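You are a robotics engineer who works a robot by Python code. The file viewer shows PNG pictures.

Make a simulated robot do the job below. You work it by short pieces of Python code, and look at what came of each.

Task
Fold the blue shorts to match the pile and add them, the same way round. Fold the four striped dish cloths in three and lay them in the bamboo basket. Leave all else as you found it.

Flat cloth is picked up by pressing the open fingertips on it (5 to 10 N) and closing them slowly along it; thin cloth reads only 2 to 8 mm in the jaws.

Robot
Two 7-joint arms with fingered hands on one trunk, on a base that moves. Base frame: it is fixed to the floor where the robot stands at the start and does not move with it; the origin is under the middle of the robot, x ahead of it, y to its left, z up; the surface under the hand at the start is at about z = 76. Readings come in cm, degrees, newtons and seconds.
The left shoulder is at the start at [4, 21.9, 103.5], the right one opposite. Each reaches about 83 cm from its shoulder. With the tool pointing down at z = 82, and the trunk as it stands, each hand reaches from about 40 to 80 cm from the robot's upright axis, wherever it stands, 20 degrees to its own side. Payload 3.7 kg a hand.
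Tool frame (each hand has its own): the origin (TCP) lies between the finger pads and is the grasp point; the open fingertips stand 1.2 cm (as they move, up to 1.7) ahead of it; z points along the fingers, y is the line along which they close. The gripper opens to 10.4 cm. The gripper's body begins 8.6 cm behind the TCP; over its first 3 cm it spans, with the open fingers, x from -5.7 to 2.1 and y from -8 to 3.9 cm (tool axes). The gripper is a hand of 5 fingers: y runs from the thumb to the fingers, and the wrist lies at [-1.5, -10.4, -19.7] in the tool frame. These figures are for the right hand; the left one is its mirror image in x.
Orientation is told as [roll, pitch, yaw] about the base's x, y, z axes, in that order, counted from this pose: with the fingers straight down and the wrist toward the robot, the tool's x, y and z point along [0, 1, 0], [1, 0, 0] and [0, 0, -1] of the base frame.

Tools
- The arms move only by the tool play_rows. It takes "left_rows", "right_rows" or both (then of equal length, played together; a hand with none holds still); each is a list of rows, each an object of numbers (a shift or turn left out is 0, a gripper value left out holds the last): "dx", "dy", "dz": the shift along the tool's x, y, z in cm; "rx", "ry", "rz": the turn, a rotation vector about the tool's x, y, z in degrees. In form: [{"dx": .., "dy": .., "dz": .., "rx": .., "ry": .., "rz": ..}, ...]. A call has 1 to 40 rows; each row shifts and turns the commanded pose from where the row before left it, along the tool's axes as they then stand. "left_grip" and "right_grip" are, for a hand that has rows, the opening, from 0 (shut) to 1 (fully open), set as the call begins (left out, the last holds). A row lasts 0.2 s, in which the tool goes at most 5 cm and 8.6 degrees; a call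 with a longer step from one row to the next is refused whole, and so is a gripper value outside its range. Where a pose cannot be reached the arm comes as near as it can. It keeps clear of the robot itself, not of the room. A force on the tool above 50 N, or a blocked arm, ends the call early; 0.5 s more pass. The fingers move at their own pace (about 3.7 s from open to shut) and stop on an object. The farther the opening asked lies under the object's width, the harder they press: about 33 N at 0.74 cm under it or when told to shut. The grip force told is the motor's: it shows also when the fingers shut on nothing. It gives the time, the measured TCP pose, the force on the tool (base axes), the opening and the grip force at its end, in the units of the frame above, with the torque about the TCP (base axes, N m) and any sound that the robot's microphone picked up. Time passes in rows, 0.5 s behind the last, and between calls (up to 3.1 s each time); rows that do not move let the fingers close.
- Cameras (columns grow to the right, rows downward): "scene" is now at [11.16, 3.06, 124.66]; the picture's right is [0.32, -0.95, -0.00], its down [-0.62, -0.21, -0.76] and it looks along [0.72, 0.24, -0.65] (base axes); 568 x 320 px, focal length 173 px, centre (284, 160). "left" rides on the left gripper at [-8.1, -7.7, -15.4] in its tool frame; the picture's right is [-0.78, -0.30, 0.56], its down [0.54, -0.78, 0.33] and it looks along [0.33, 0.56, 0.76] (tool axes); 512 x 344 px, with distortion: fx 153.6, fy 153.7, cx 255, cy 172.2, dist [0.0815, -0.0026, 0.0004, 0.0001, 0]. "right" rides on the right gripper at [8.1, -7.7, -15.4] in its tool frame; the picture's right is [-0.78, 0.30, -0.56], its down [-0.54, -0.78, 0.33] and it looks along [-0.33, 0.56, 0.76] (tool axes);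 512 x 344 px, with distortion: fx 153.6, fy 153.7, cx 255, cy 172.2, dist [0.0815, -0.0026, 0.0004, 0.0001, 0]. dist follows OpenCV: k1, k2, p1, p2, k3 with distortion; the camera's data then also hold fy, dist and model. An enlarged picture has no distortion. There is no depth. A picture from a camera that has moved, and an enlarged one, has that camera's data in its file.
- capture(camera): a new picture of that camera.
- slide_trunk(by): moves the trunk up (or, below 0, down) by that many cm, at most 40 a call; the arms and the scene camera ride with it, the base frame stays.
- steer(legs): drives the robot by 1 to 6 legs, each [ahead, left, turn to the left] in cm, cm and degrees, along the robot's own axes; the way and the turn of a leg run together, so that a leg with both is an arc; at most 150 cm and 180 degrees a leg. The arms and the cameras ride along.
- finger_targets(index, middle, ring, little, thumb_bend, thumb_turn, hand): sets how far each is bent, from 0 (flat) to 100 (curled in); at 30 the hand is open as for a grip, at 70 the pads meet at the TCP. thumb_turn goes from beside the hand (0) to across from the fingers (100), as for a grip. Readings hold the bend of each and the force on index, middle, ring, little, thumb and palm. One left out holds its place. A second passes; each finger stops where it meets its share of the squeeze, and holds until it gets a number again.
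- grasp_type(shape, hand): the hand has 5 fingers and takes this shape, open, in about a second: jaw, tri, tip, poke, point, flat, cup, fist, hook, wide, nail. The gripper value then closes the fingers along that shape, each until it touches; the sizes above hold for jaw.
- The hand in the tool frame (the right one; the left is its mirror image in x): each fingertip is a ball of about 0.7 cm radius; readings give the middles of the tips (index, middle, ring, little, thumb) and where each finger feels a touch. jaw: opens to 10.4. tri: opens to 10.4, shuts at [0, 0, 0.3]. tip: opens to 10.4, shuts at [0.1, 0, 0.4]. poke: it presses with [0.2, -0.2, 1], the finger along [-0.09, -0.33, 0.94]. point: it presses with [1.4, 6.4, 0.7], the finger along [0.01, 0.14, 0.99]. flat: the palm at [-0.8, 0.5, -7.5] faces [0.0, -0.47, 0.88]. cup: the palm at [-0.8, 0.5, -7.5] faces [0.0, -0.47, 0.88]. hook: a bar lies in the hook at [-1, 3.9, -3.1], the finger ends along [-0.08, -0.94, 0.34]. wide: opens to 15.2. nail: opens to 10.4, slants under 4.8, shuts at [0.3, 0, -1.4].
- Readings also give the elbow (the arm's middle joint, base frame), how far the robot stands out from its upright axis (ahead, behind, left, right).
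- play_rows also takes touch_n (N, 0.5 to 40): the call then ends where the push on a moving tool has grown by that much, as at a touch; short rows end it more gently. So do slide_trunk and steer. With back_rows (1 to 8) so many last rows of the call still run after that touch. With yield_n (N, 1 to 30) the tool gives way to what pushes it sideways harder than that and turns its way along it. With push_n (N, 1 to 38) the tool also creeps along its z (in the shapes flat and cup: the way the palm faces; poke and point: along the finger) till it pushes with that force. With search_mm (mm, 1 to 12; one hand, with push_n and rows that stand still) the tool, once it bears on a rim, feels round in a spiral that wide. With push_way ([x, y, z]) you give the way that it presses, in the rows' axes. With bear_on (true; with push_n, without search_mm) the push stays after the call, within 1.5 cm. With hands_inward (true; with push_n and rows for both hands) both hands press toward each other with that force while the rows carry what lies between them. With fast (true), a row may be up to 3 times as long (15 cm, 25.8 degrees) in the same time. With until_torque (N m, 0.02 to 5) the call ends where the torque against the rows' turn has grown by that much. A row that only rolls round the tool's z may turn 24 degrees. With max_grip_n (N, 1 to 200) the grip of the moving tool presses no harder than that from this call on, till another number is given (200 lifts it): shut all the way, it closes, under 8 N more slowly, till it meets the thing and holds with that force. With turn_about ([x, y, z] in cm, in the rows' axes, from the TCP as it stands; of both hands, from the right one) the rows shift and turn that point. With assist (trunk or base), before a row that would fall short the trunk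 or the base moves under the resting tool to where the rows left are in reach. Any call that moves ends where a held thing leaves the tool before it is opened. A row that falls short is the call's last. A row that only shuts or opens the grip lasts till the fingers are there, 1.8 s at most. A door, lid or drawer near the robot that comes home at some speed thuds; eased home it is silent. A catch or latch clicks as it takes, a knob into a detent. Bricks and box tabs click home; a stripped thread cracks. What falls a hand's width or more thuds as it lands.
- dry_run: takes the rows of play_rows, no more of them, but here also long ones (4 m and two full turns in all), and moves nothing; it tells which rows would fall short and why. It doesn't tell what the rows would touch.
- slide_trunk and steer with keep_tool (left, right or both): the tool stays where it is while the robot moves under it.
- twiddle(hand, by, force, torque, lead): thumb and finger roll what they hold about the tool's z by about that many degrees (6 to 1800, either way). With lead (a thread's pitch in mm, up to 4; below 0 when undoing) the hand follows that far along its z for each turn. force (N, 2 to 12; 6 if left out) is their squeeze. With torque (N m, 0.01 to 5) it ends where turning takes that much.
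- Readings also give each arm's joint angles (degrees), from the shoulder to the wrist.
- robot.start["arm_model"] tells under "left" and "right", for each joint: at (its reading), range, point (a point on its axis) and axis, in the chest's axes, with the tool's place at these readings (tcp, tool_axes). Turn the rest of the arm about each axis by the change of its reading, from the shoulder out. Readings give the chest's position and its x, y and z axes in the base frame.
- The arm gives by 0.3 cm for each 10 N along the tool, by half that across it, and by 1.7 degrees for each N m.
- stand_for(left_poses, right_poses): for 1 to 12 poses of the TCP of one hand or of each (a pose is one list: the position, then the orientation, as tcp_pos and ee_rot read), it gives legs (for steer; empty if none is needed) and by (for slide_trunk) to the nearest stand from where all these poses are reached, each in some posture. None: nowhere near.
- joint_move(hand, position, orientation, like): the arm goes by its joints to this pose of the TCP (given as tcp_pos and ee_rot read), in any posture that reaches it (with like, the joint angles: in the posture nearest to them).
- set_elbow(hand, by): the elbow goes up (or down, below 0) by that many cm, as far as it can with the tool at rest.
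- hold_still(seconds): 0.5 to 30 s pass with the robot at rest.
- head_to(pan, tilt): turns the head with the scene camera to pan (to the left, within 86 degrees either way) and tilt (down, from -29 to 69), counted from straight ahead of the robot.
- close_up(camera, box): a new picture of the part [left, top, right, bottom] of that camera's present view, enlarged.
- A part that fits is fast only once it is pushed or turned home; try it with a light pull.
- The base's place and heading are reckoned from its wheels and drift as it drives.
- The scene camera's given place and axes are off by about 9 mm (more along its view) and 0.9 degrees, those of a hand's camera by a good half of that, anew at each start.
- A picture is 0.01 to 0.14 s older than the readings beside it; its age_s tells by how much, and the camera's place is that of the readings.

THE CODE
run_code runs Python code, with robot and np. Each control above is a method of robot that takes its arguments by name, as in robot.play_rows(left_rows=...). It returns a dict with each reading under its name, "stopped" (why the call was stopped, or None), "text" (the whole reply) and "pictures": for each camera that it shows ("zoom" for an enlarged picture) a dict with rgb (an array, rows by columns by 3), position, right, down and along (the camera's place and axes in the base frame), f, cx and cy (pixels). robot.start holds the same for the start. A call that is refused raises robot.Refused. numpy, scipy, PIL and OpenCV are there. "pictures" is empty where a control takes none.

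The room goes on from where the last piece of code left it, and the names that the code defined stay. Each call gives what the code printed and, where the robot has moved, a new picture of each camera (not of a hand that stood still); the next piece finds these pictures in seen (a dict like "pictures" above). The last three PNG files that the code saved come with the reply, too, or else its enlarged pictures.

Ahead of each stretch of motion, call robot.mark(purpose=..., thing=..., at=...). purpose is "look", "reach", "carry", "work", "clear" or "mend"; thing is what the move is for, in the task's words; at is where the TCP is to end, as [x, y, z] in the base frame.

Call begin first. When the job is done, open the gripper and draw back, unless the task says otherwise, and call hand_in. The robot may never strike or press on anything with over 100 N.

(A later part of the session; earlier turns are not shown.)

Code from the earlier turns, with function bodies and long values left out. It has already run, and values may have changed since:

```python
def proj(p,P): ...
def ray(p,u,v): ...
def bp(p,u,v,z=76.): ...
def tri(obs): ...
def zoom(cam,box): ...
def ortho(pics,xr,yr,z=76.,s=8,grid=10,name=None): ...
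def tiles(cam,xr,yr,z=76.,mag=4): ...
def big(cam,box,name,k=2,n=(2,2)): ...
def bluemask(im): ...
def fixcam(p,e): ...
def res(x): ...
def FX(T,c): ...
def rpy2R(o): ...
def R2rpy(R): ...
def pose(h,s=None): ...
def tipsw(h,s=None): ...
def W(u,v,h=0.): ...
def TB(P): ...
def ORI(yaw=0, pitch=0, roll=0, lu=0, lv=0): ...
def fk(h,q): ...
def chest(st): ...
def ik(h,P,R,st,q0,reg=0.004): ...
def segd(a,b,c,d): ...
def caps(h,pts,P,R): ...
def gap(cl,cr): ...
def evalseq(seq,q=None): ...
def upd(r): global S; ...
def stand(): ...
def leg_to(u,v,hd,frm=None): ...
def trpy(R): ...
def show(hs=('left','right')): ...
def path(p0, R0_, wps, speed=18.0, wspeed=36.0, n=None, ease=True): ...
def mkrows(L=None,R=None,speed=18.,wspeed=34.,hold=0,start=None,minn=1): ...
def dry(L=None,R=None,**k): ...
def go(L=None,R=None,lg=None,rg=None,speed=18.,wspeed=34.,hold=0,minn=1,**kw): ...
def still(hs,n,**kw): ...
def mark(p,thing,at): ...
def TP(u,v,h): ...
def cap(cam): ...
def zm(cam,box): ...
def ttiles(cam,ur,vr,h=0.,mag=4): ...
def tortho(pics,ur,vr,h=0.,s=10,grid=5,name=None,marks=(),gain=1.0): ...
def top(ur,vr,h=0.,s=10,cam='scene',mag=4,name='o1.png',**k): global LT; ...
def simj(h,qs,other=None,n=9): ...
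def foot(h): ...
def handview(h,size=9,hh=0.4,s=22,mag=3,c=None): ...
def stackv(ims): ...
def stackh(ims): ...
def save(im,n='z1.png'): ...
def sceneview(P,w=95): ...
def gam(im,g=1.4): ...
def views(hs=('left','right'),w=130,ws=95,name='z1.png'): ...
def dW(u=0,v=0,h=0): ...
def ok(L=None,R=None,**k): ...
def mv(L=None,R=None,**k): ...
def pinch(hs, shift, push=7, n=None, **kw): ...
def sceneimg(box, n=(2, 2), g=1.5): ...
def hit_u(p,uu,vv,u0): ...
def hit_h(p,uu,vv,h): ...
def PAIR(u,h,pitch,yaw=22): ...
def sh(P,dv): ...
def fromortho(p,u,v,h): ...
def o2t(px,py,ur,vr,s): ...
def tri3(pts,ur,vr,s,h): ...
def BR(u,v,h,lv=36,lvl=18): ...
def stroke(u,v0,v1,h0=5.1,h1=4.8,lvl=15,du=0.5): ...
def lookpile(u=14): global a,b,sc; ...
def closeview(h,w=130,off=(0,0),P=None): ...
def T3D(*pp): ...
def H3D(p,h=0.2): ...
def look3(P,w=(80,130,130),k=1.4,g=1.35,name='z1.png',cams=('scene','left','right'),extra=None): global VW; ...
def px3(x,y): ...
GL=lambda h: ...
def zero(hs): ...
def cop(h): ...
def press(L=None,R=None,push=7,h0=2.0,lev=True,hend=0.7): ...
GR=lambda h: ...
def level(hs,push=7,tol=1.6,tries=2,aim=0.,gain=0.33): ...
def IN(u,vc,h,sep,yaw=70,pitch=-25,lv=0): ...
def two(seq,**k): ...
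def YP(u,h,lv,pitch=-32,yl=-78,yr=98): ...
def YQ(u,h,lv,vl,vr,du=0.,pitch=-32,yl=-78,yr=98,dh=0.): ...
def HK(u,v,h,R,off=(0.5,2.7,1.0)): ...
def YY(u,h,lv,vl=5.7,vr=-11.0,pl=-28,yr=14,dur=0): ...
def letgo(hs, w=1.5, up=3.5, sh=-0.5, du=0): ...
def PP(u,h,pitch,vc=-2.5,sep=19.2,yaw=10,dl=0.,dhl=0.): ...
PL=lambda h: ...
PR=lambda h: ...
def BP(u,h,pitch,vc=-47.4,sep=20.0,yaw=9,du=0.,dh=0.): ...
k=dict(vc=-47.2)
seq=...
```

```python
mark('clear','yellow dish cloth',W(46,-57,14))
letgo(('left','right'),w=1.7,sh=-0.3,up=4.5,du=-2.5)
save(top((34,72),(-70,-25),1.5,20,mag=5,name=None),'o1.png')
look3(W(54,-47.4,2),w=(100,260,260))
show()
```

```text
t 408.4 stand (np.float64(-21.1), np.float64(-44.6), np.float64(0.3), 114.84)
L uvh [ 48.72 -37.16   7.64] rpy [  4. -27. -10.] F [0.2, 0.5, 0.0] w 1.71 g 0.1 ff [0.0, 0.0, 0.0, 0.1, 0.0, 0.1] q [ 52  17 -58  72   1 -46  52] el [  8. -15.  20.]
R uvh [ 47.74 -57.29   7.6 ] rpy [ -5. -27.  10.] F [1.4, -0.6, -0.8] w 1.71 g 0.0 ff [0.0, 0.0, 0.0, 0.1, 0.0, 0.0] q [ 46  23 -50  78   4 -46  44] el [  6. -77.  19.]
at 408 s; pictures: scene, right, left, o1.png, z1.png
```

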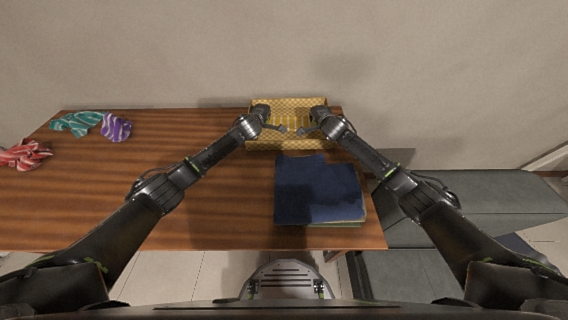

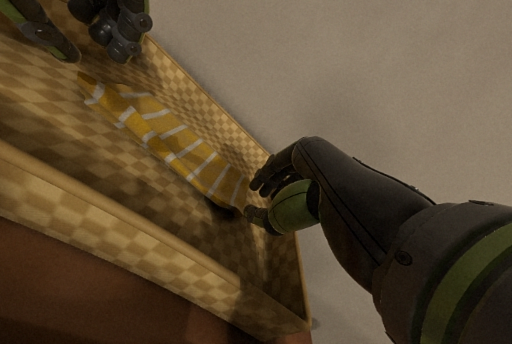

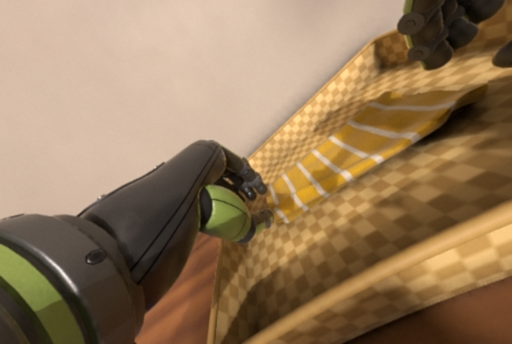

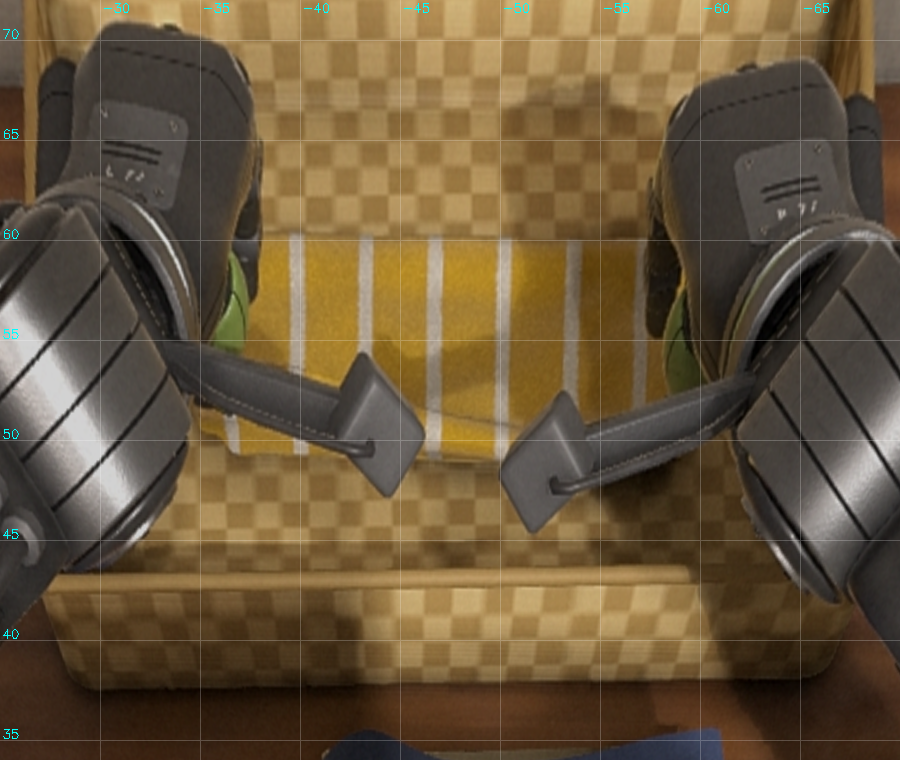

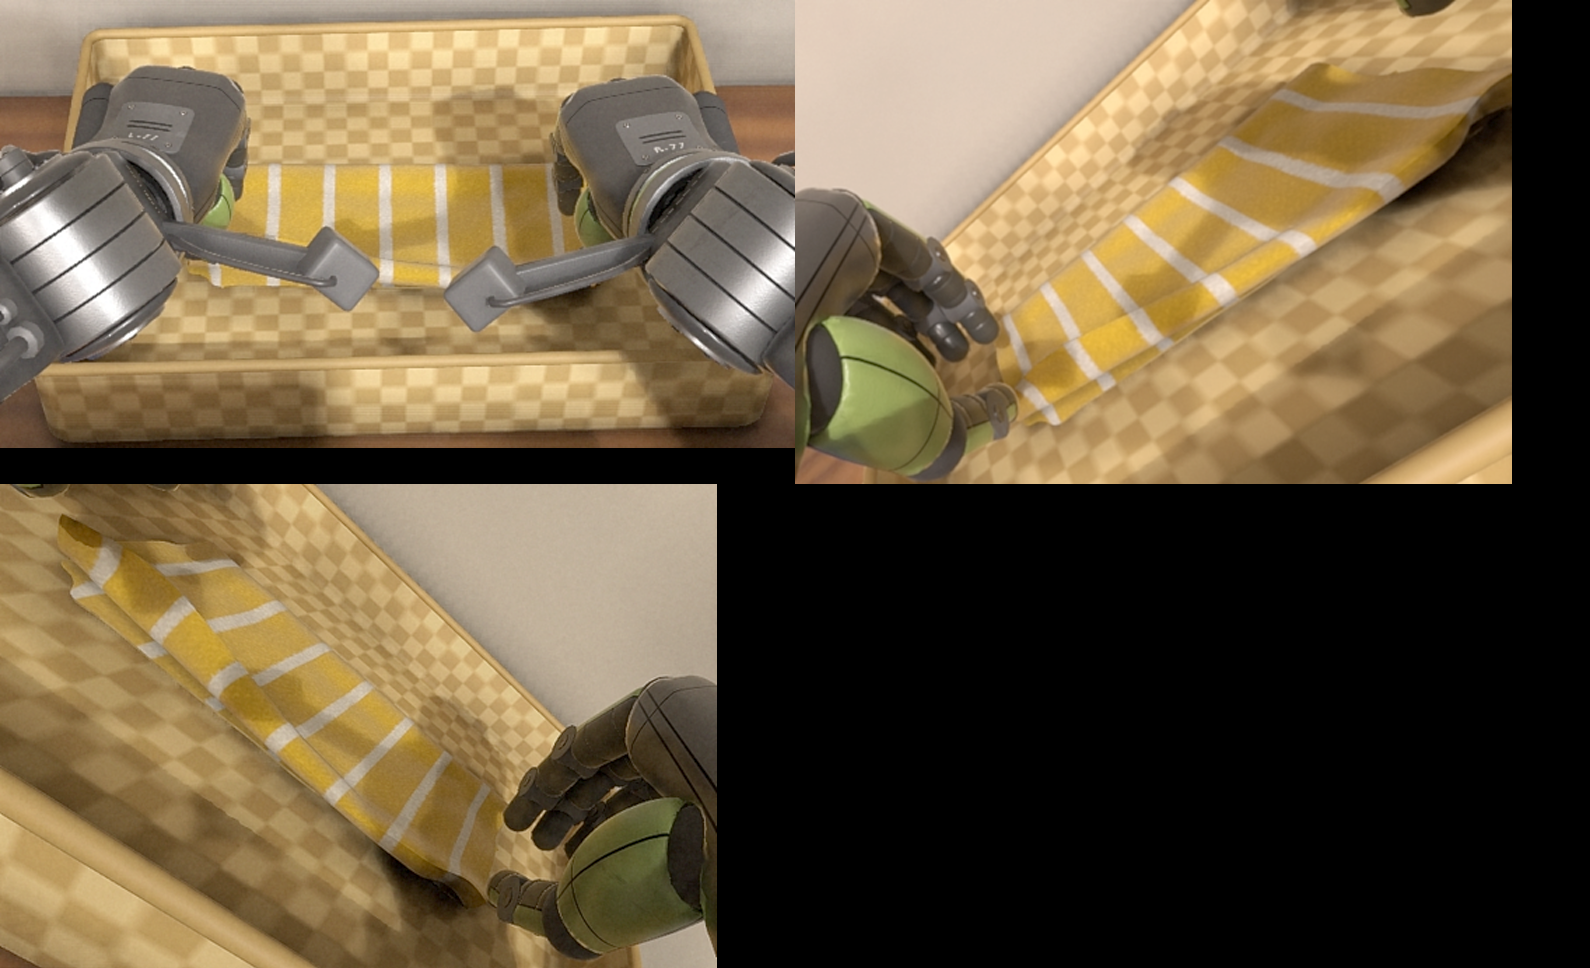

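```python
seq=[BP(46,14,-24,sep=22,yaw=11),BP(38,22,-14,vc=-45.5,sep=34,yaw=18)]
mark('clear','yellow dish cloth',seq[-1][1][0])
two(seq,speed=18,lg=0.36,rg=0.36)
show()
top((34,72),(-70,-25),1.5,20,mag=5,name='o2.png')
look3(W(55,-47.4,2),w=(90,170,170))
```

```text
t 410.3 stand (np.float64(-21.1), np.float64(-44.6), np.float64(0.3), 114.93)
L uvh [ 38.12 -28.44  22.08] rpy [  4. -13. -19.] F [-0.2, 0.1, -0.2] w 3.61 g 0.1 ff [0.1, 0.1, 0.1, 0.0, 0.1, 0.1] q [ 62  40 -51 104  42 -73  31] el [ 6. -3. 28.]
R uvh [ 38.06 -62.52  22.05] rpy [ -4. -13.  19.] F [1.1, -0.2, -0.6] w 3.7 g 0.0 ff [0.0, 0.0, 0.0, 0.0, 0.0, 0.1] q [ 58  41 -45 104  43 -74  27] el [  5. -86.  27.]
at 410 s; pictures: scene, right, left, o2.png, z1.png
```

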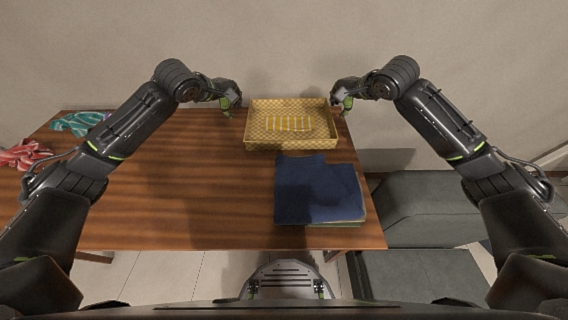

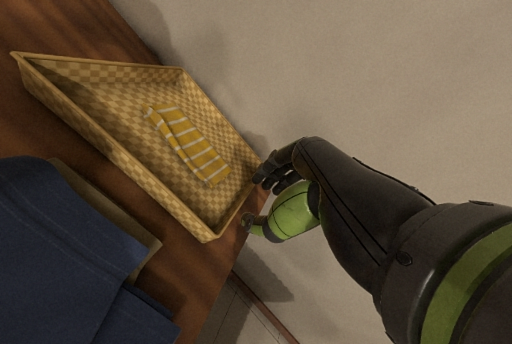

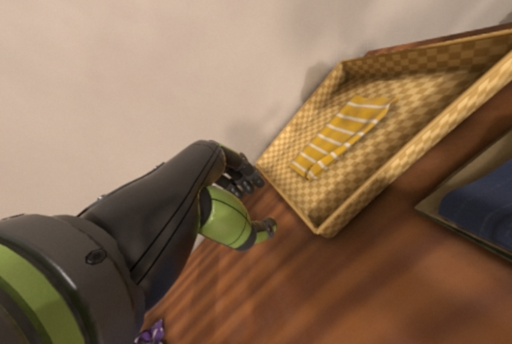

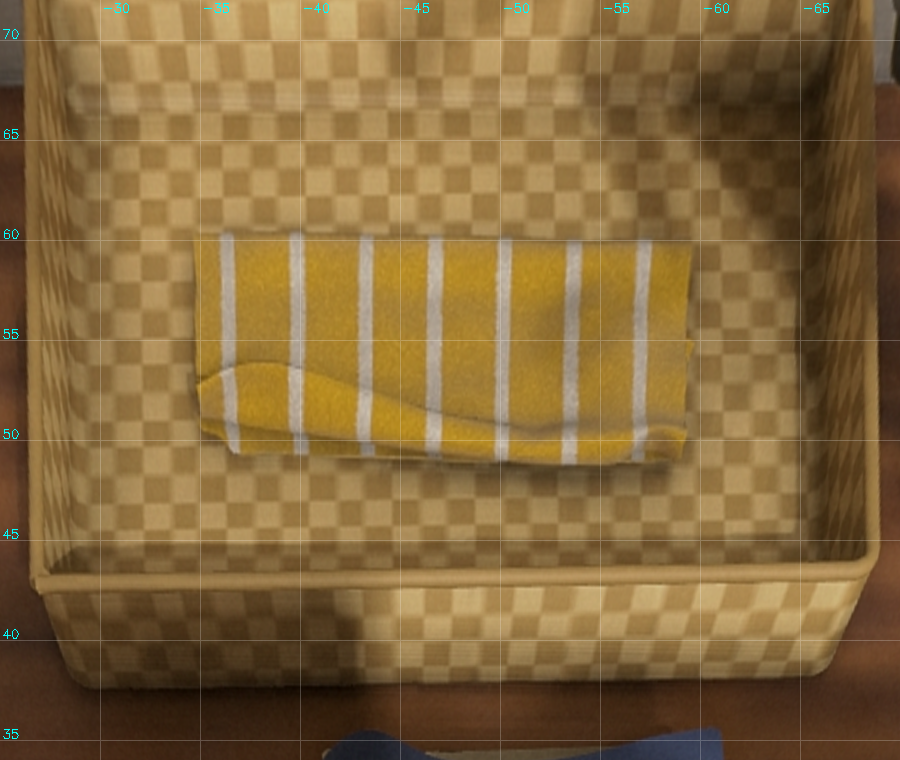

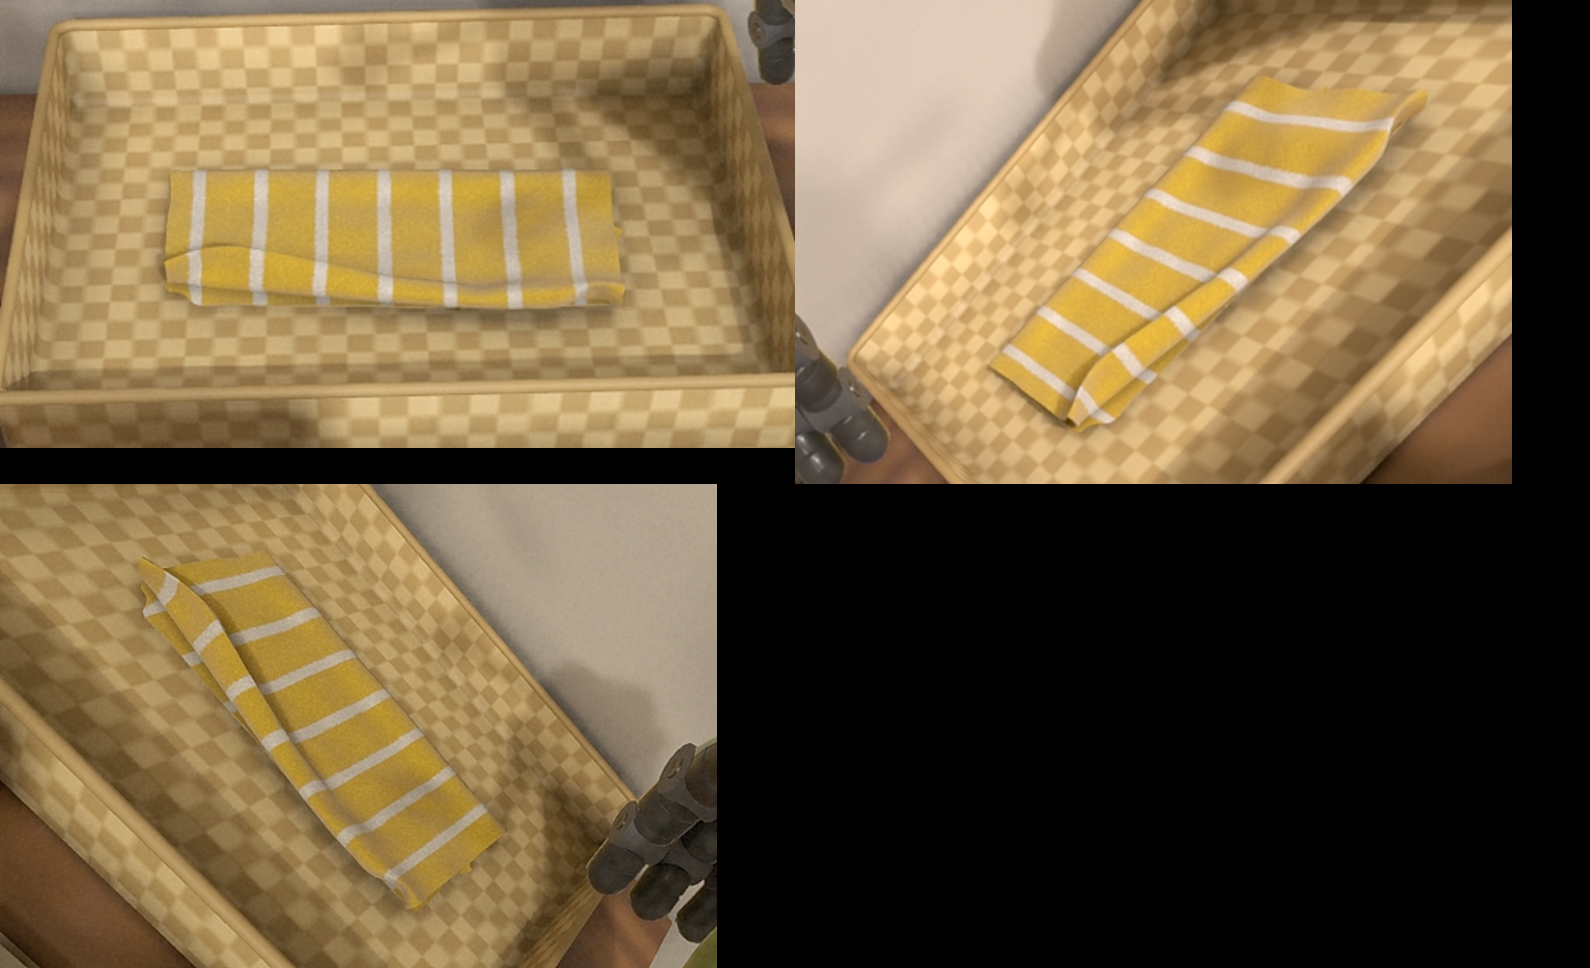

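```python
print('far fold 4th');T3D((384,171),(1114,232),(352,655))
print('far fold 2nd');T3D((262,171),(1041,312),(301,610))
print('upturn 2nd');T3D((258,250),(1116,350),(213,622))
print('upturn 4th');T3D((387,277),(1225,270),(283,737))
print('hem 2nd');T3D((258,303),(1152,378),(184,661))
print('far right corner');T3D((611,173),(1260,77),(502,837))
print('far left corner');T3D((171,171),(991,369),(265,551))
print('near right');T3D((625,290),(1425,92),(417,908))
look3(W(55,-47.4,1),w=(50,70,70))
```

```text
far fold 4th
[ 55.47 -45.67   5.58] [1.03 0.52 0.6 ]
far fold 2nd
[ 58.89 -39.68   2.36] [0.3  0.19 0.19]
upturn 2nd
[ 51.13 -39.82   3.66] [0.2  0.19 0.16]
upturn 4th
[ 50.26 -46.73   2.48] [0.01 0.1  0.12]
hem 2nd
[ 50.06 -39.92   0.9 ] [0.03 0.12 0.1 ]
far right corner
[ 59.14 -59.48   1.76] [0.13 0.18 0.05]
far left corner
[ 60.49 -34.56   1.3 ] [0.1  0.38 0.31]
near right
[ 48.8  -58.98   2.6 ] [0.07 0.23 0.17]
at 410 s; pictures: z1.png
```

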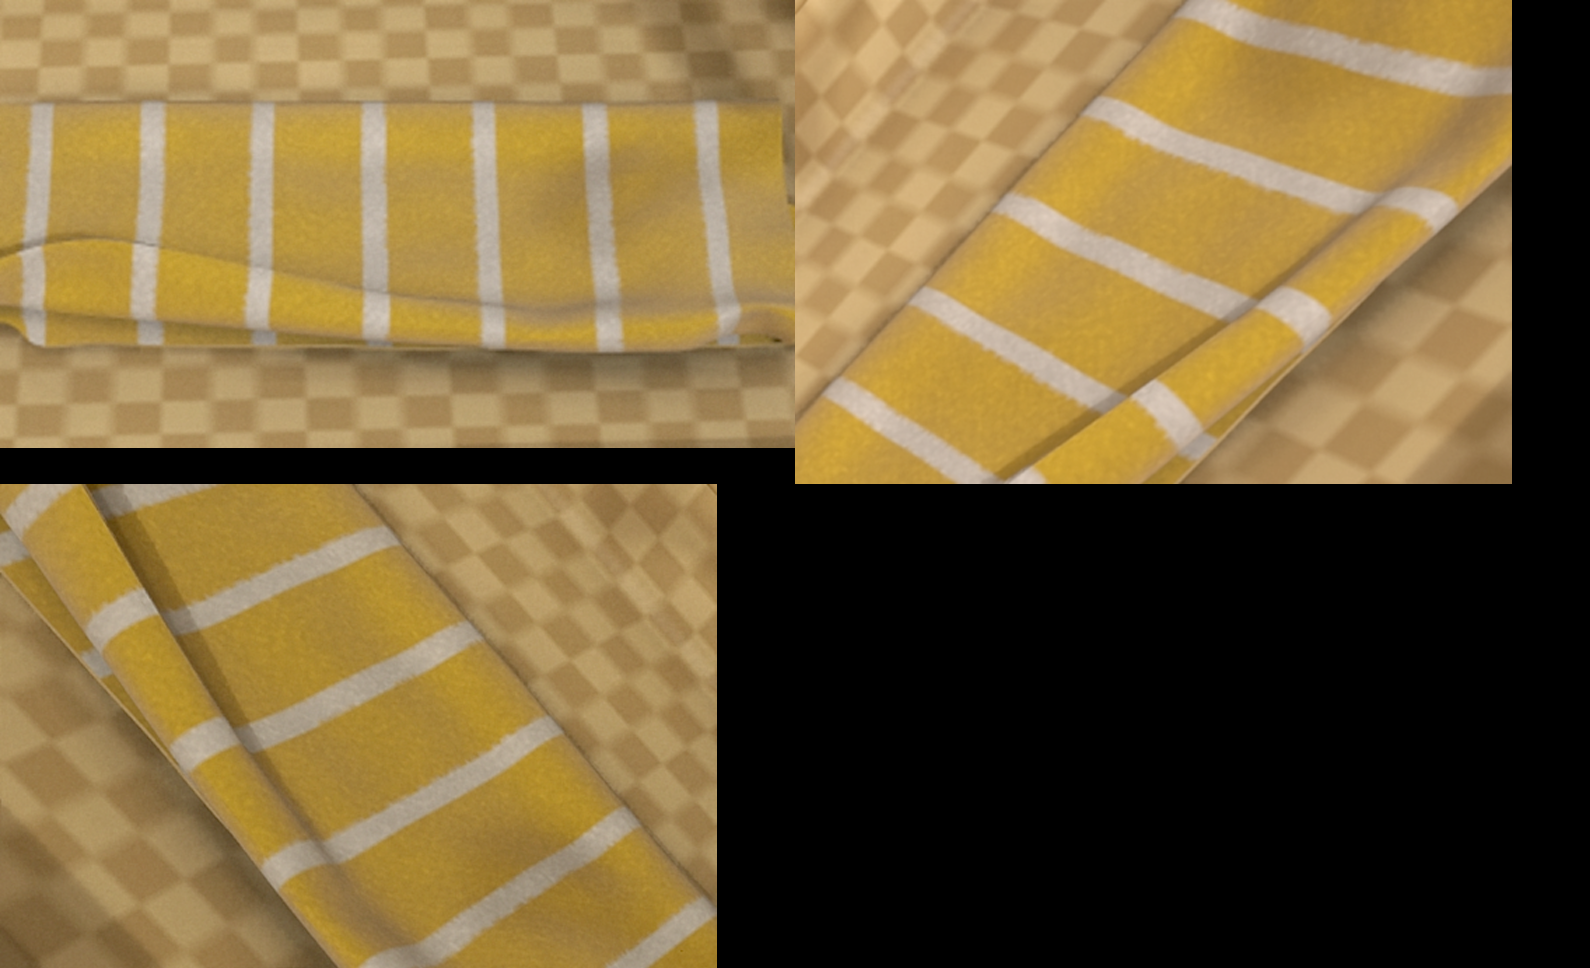

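```python
RL=ORI(-12,0,0,lv=-22);RR=ORI(14,0,0,lv=-22)
L=[(W(49,-35,11),ORI(-14,0,0,lv=-20)),(W(54.6,-38.6,4.6),RL)];R=[(W(49,-58,11),ORI(15,0,0,lv=-20)),(W(54.6,-56.2,4.0),RR)]
evalseq([(stand(),a,b) for a,b in zip(L+[(W(54.3,-38.6,2.9),RL),(W(48.5,-38.6,2.6),RL)],R+[(W(54.6,-56.2,2.2),RR)]*2)])
mark('work','yellow dish cloth: smooth its near fold',W(48.5,-38.6,2.6))
mv(L,R,lg=0.05,rg=0.05,speed=16)
r=robot.play_rows(touch_n=1.5,**mkrows([(W(54.3,-38.6,2.9),RL)],[(W(54.6,-56.2,2.1),RR)],speed=3));S=r;print(r['stopped']);show()
mv(L=[(W(53.5,-38.6,2.8),RL),(W(51,-38.6,2.65),RL),(W(48.6,-38.6,2.55),RL)],speed=5)
show()
p=pose('right')[0]
mark('clear','yellow dish cloth',W(38,-62.5,22))
mv([(W(47.8,-38.4,6),RL),(W(45,-35,14),ORI(-14,0,0,lv=-20)),BP(38,22,-14,vc=-45.5,sep=34,yaw=18)[0]],[(p+[0,0,3.5],RR),(W(48,-59,14),ORI(15,0,0,lv=-20)),BP(38,22,-14,vc=-45.5,sep=34,yaw=18)[1]],speed=18)
top((34,72),(-70,-25),1.5,20,mag=5,name='o2.png')
look3(W(55,-47.4,2),w=(90,170,170))
```

```text
(np.float64(-21.1), np.float64(-44.6), np.float64(0.3), 114.93)  l e=0.0/0 q=[ 59  19 -58  69  23 -49  34] el=[  9 -14  24] r e=0.0/0 q=[ 56  23 -51  71  26 -48  26] el=[  8 -77  23] gap 4.8
(np.float64(-21.1), np.float64(-44.6), np.float64(0.3), 114.93)  l e=0.0/0 q=[ 63   0 -60  30  19 -27  34] el=[ 11 -24  25] r e=0.0/0 q=[ 60   8 -54  37  25 -26  21] el=[ 11 -69  24] gap -1.1
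(np.float64(-21.1), np.float64(-44.6), np.float64(0.3), 114.93)  l e=0.0/0 q=[ 63  -1 -61  27  17 -24  36] el=[ 11 -25  25] r e=0.0/0 q=[ 60   7 -54  32  26 -23  20] el=[ 11 -68  24] gap -1.1
(np.float64(-21.1), np.float64(-44.6), np.float64(0.3), 114.93)  l e=0.0/0 q=[ 52  11 -59  59   6 -40  45] el=[  8 -18  20] r e=0.0/0 q=[ 60   7 -55  32  26 -22  20] el=[ 11 -68  24] gap 0.6
stopped in row 4 (right hand): the force on the tool changed by as much as was asked; the commanded pose now lies on the row's line, as far along as the tool got
t 414.2 stand (np.float64(-21.1), np.float64(-44.6), np.float64(0.3), 114.86)
L uvh [ 54.35 -38.65   3.25] rpy [  5. -22. -13.] F [0.1, 0.6, 0.0] w 0.39 g 0.0 ff [0.0, 0.0, 0.1, 0.1, 0.0, 0.1] q [ 60   2 -58  36  13 -29  37] el [ 11. -23.  24.]
R uvh [ 54.63 -56.22   2.59] rpy [ -6. -21.  15.] F [1.4, -0.3, 0.1] w 0.48 g 0.1 ff [0.0, 0.0, 0.0, 0.0, 0.0, 0.0] q [ 58   9 -52  39  22 -27  23] el [ 11. -70.  23.]
t 416.1 stand (np.float64(-21.1), np.float64(-44.6), np.float64(0.3), 114.86)
L uvh [ 48.53 -38.58   2.51] rpy [  4. -22. -12.] F [0.1, 0.1, -0.1] w 0.39 g 0.1 ff [0.1, 0.0, 0.0, 0.1, 0.0, 0.0] q [ 50  12 -56  62   4 -42  44] el [  8. -18.  19.]
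R uvh [ 54.61 -56.24   2.59] rpy [ -6. -21.  15.] F [1.5, -0.3, 0.0] w 0.56 g 0.2 ff [0.0, 0.1, 0.1, 0.0, 0.0, 0.0] q [ 58   9 -52  39  22 -27  22] el [ 11. -70.  23.]
at 418 s; pictures: scene, right, left, o2.png, z1.png
```

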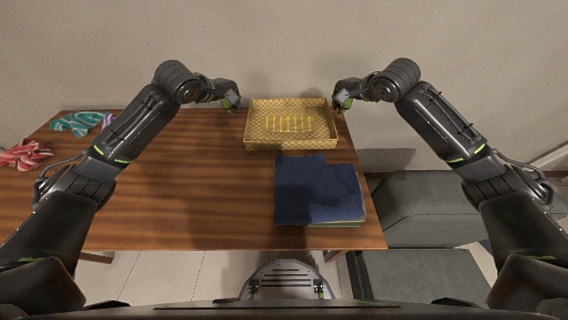

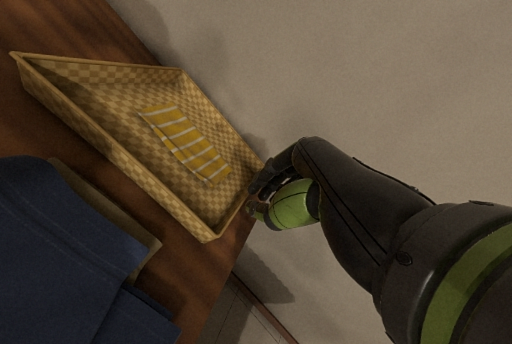

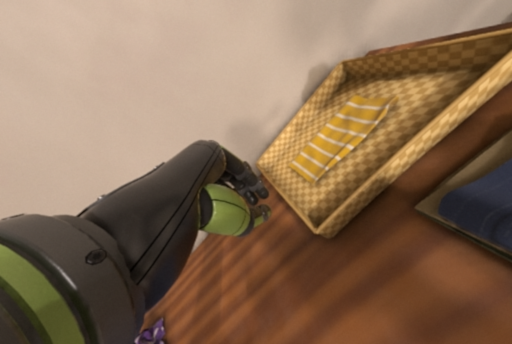

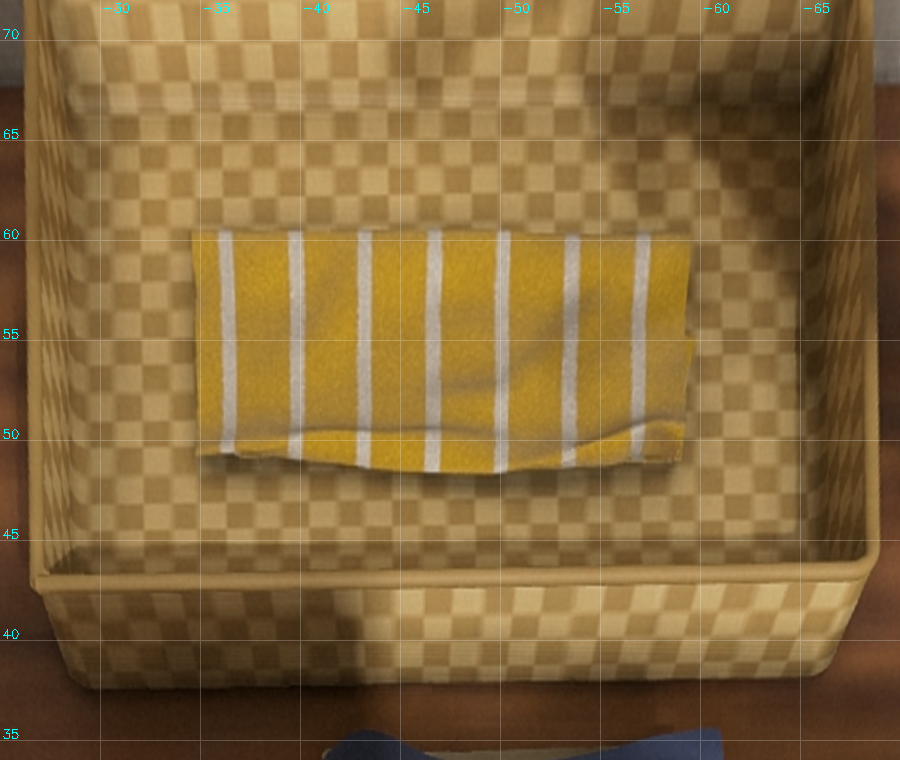

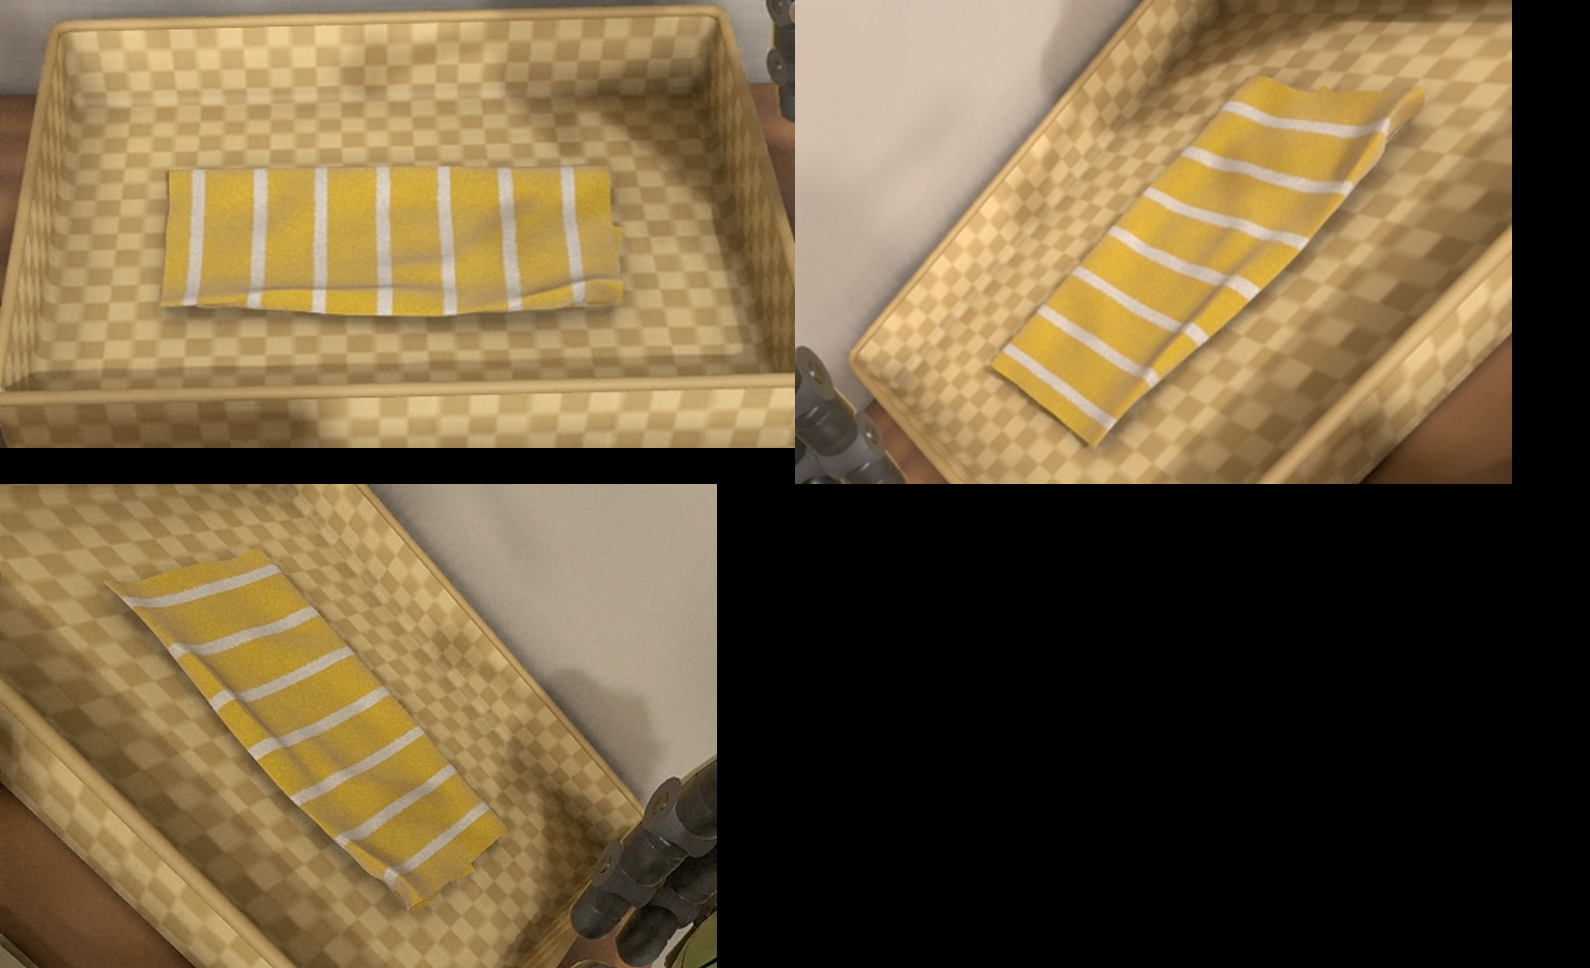

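```python
mark('reach','purple dish cloth',W(38,20,22))
r=upd(robot.steer(legs=[leg_to(-21.3,37,0)]))
show()
top((0,72),(5,85),1.0,13,mag=4,name='o1.png')
top((40,72),(20,56),1.0,28,mag=6,name='o2.png',gain=1.3)
look3(W(55,38,1),w=(70,150,150))
```

```text
t 423.0 stand (np.float64(-20.9), np.float64(37.5), np.float64(-0.1), 114.97)
L uvh [37.96 53.12 22.05] rpy [  5. -13. -19.] F [0.0, 0.3, 0.0] w 0.39 g 0.0 ff [0.1, 0.0, 0.0, 0.0, 0.0, 0.0] q [ 59  38 -47 105  40 -75  30] el [ 6. 78. 27.]
R uvh [37.68 18.97 21.84] rpy [ -4. -14.  18.] F [0.8, 0.0, -0.7] w 0.56 g 0.1 ff [0.0, 0.0, 0.1, 0.0, 0.0, 0.1] q [ 57  41 -44 105  43 -73  27] el [ 4. -4. 26.]
at 423 s; pictures: scene, right, left, o1.png, o2.png, z1.png
```

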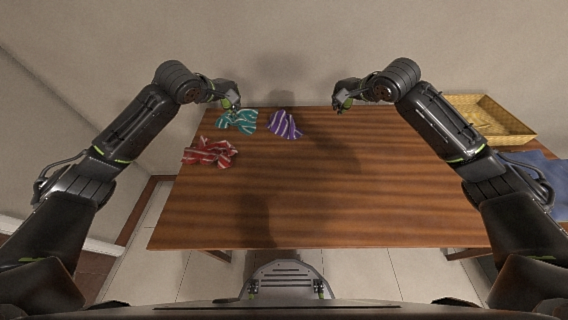

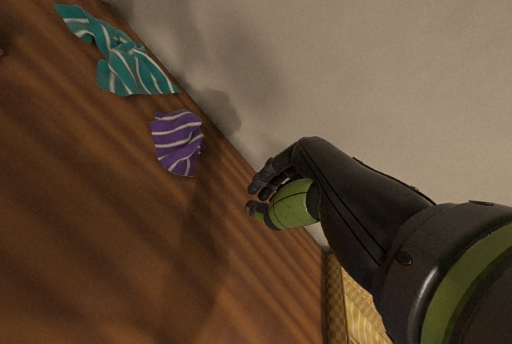

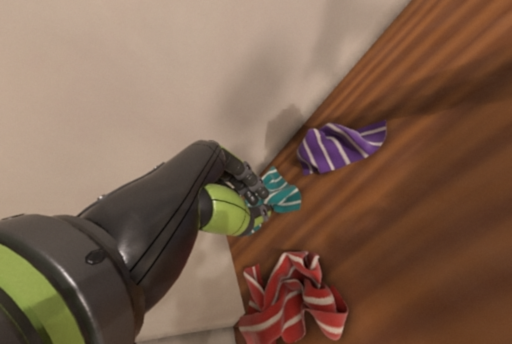

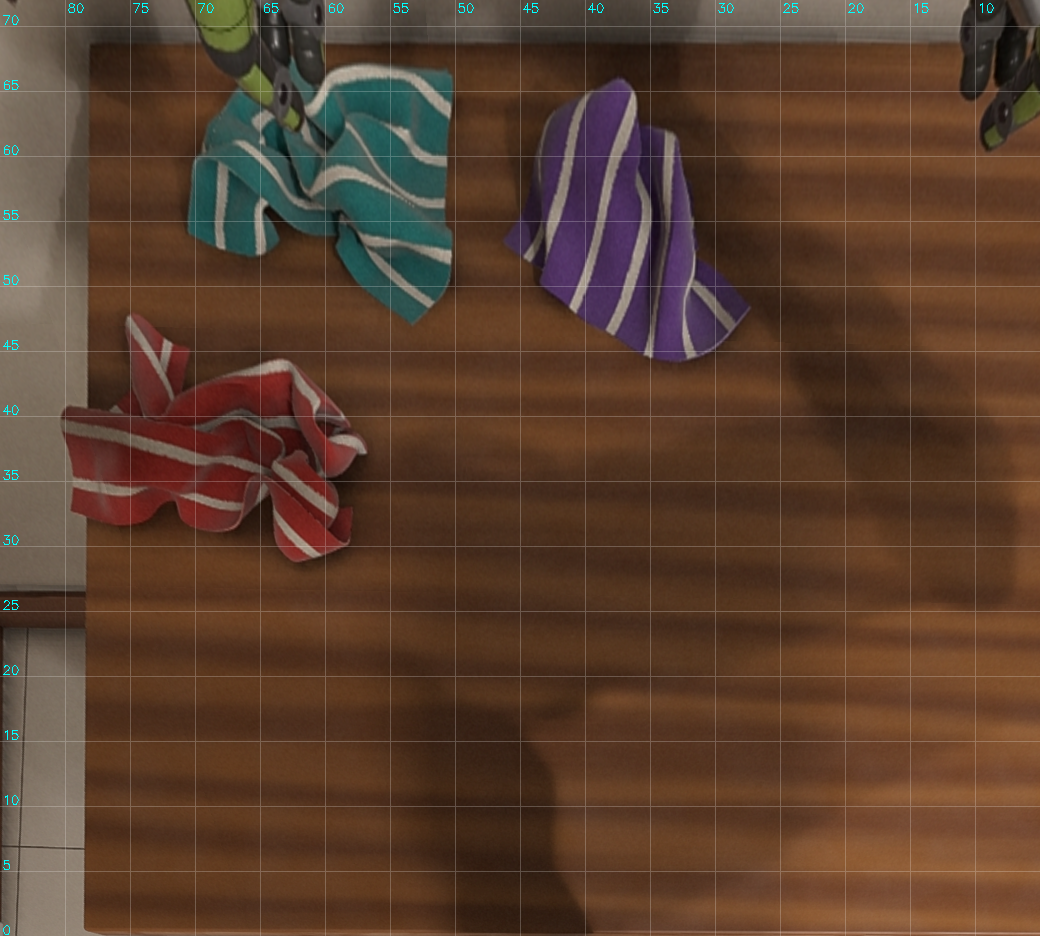

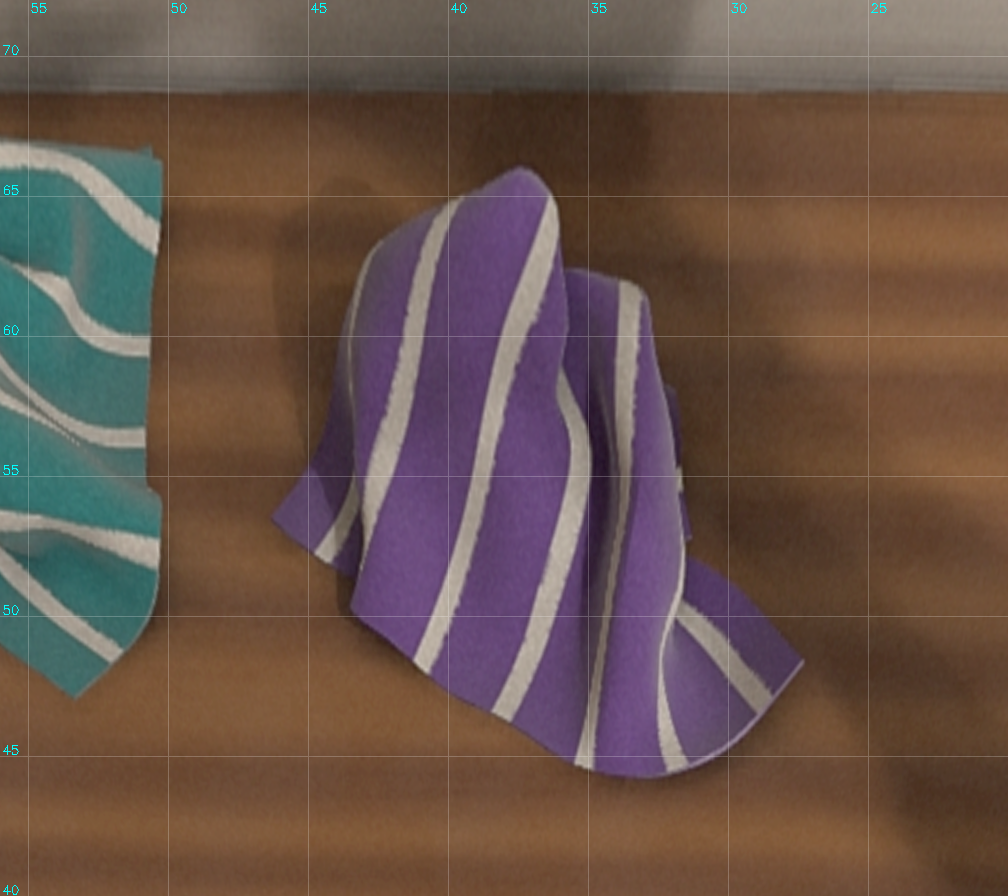

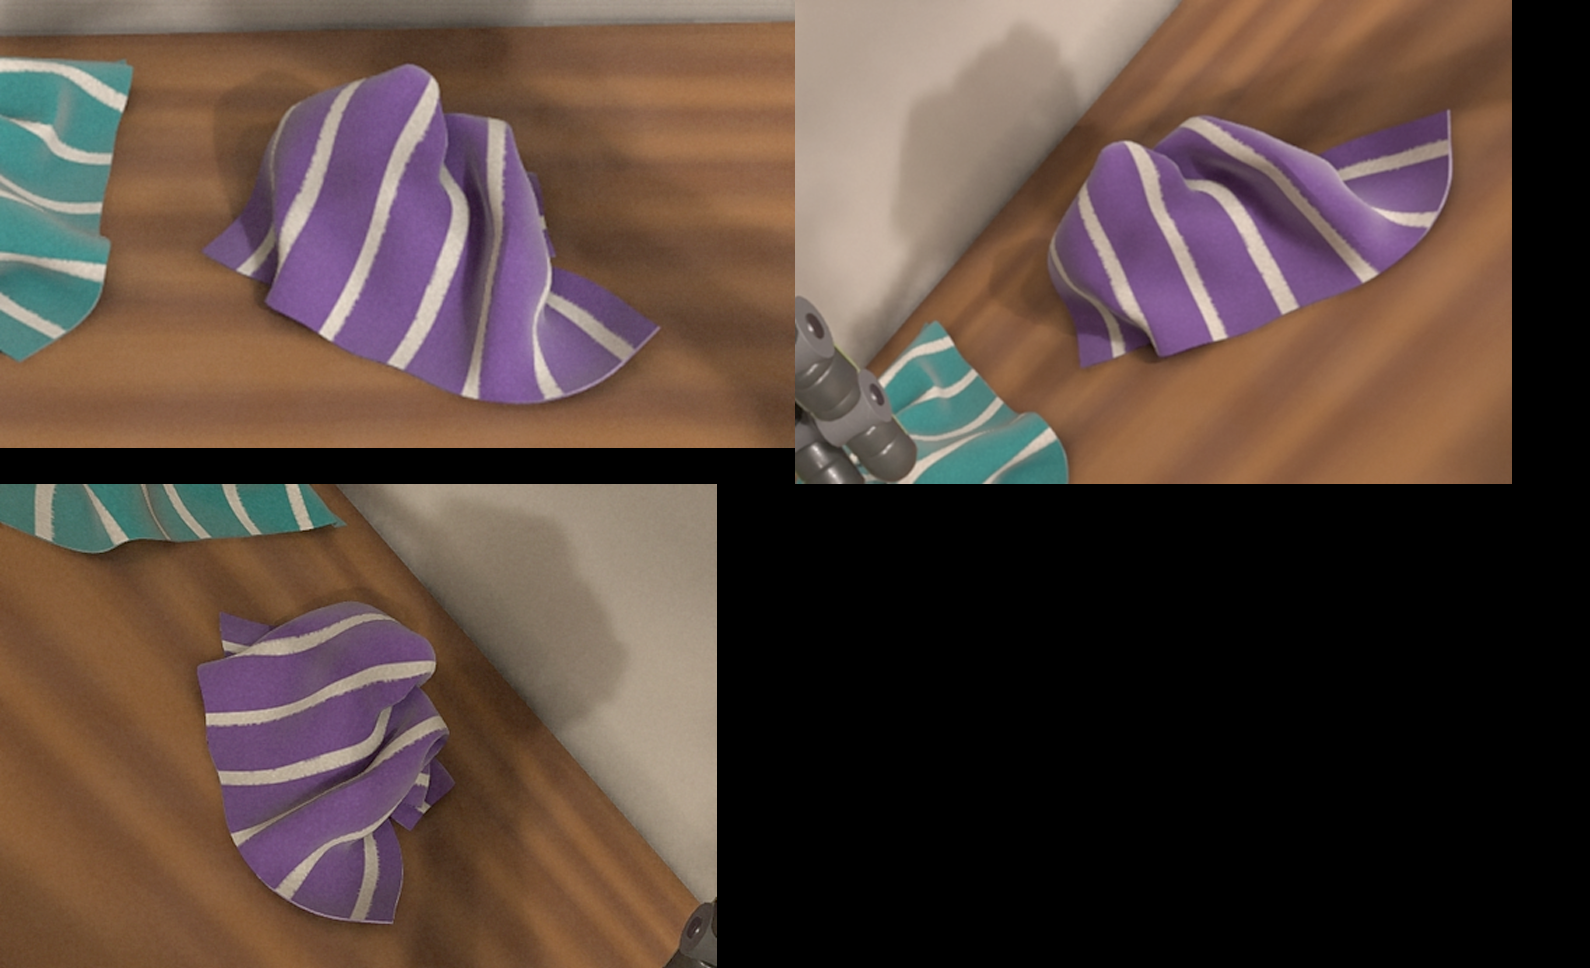

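```python
for n,pp in [('Lcorner',[(203,250),(1082,367),(220,613)]),('st1 end',[(245,272),(1118,357),(224,648)]),('pleat tip',[(266,298),(1161,355),(198,668)]),('st3 end',[(326,338),(1220,338),(207,719)]),('st4 end',[(396,366),(1291,311),(219,778)]),('st5 end',[(470,398),(1371,279),(235,840)]),('st6 end',[(551,399),(1430,219),(286,895)]),('st7 end',[(627,356),(1451,147),(358,920)]),('Rcorner',[(660,327),(1449,109),(393,922)]),('apex',[(411,66),(1120,141),(436,660)]),('st7 under',[(551,297),(1342,172),(370,838)]),('Redge under',[(553,267),(1322,156),(390,820)])]:
    print(n,end=' ');T3D(*pp)
look3(W(52,44.5,1),w=(36,50,50),extra=[closeview('right',50,P=W(47,30,0.5))])
```

```text
Lcorner [54.3  46.4   0.33] [0.02 0.2  0.18]
st1 end [53.21 44.65 -0.05] [0.1  0.23 0.14]
pleat tip [50.35 43.44  1.  ] [0.14 0.18 0.08]
st3 end [48.93 41.02  0.31] [0.06 0.16 0.22]
st4 end [47.18 38.14  0.24] [0.03 0.21 0.18]
st5 end [45.48 35.15  0.1 ] [0.01 0.24 0.24]
st6 end [45.3  31.77  0.23] [0.15 0.19 0.24]
st7 end [46.43 28.74  1.32] [0.1  0.27 0.25]
Rcorner [47.19 27.52  2.19] [0.01 0.22 0.22]
apex [56.22 36.73  7.93] [0.6  0.42 0.35]
st7 under [49.48 31.64  1.95] [0.17 0.41 0.54]
Redge under [50.25 31.62  2.94] [0.19 0.45 0.63]
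at 423 s; pictures: z1.png
```

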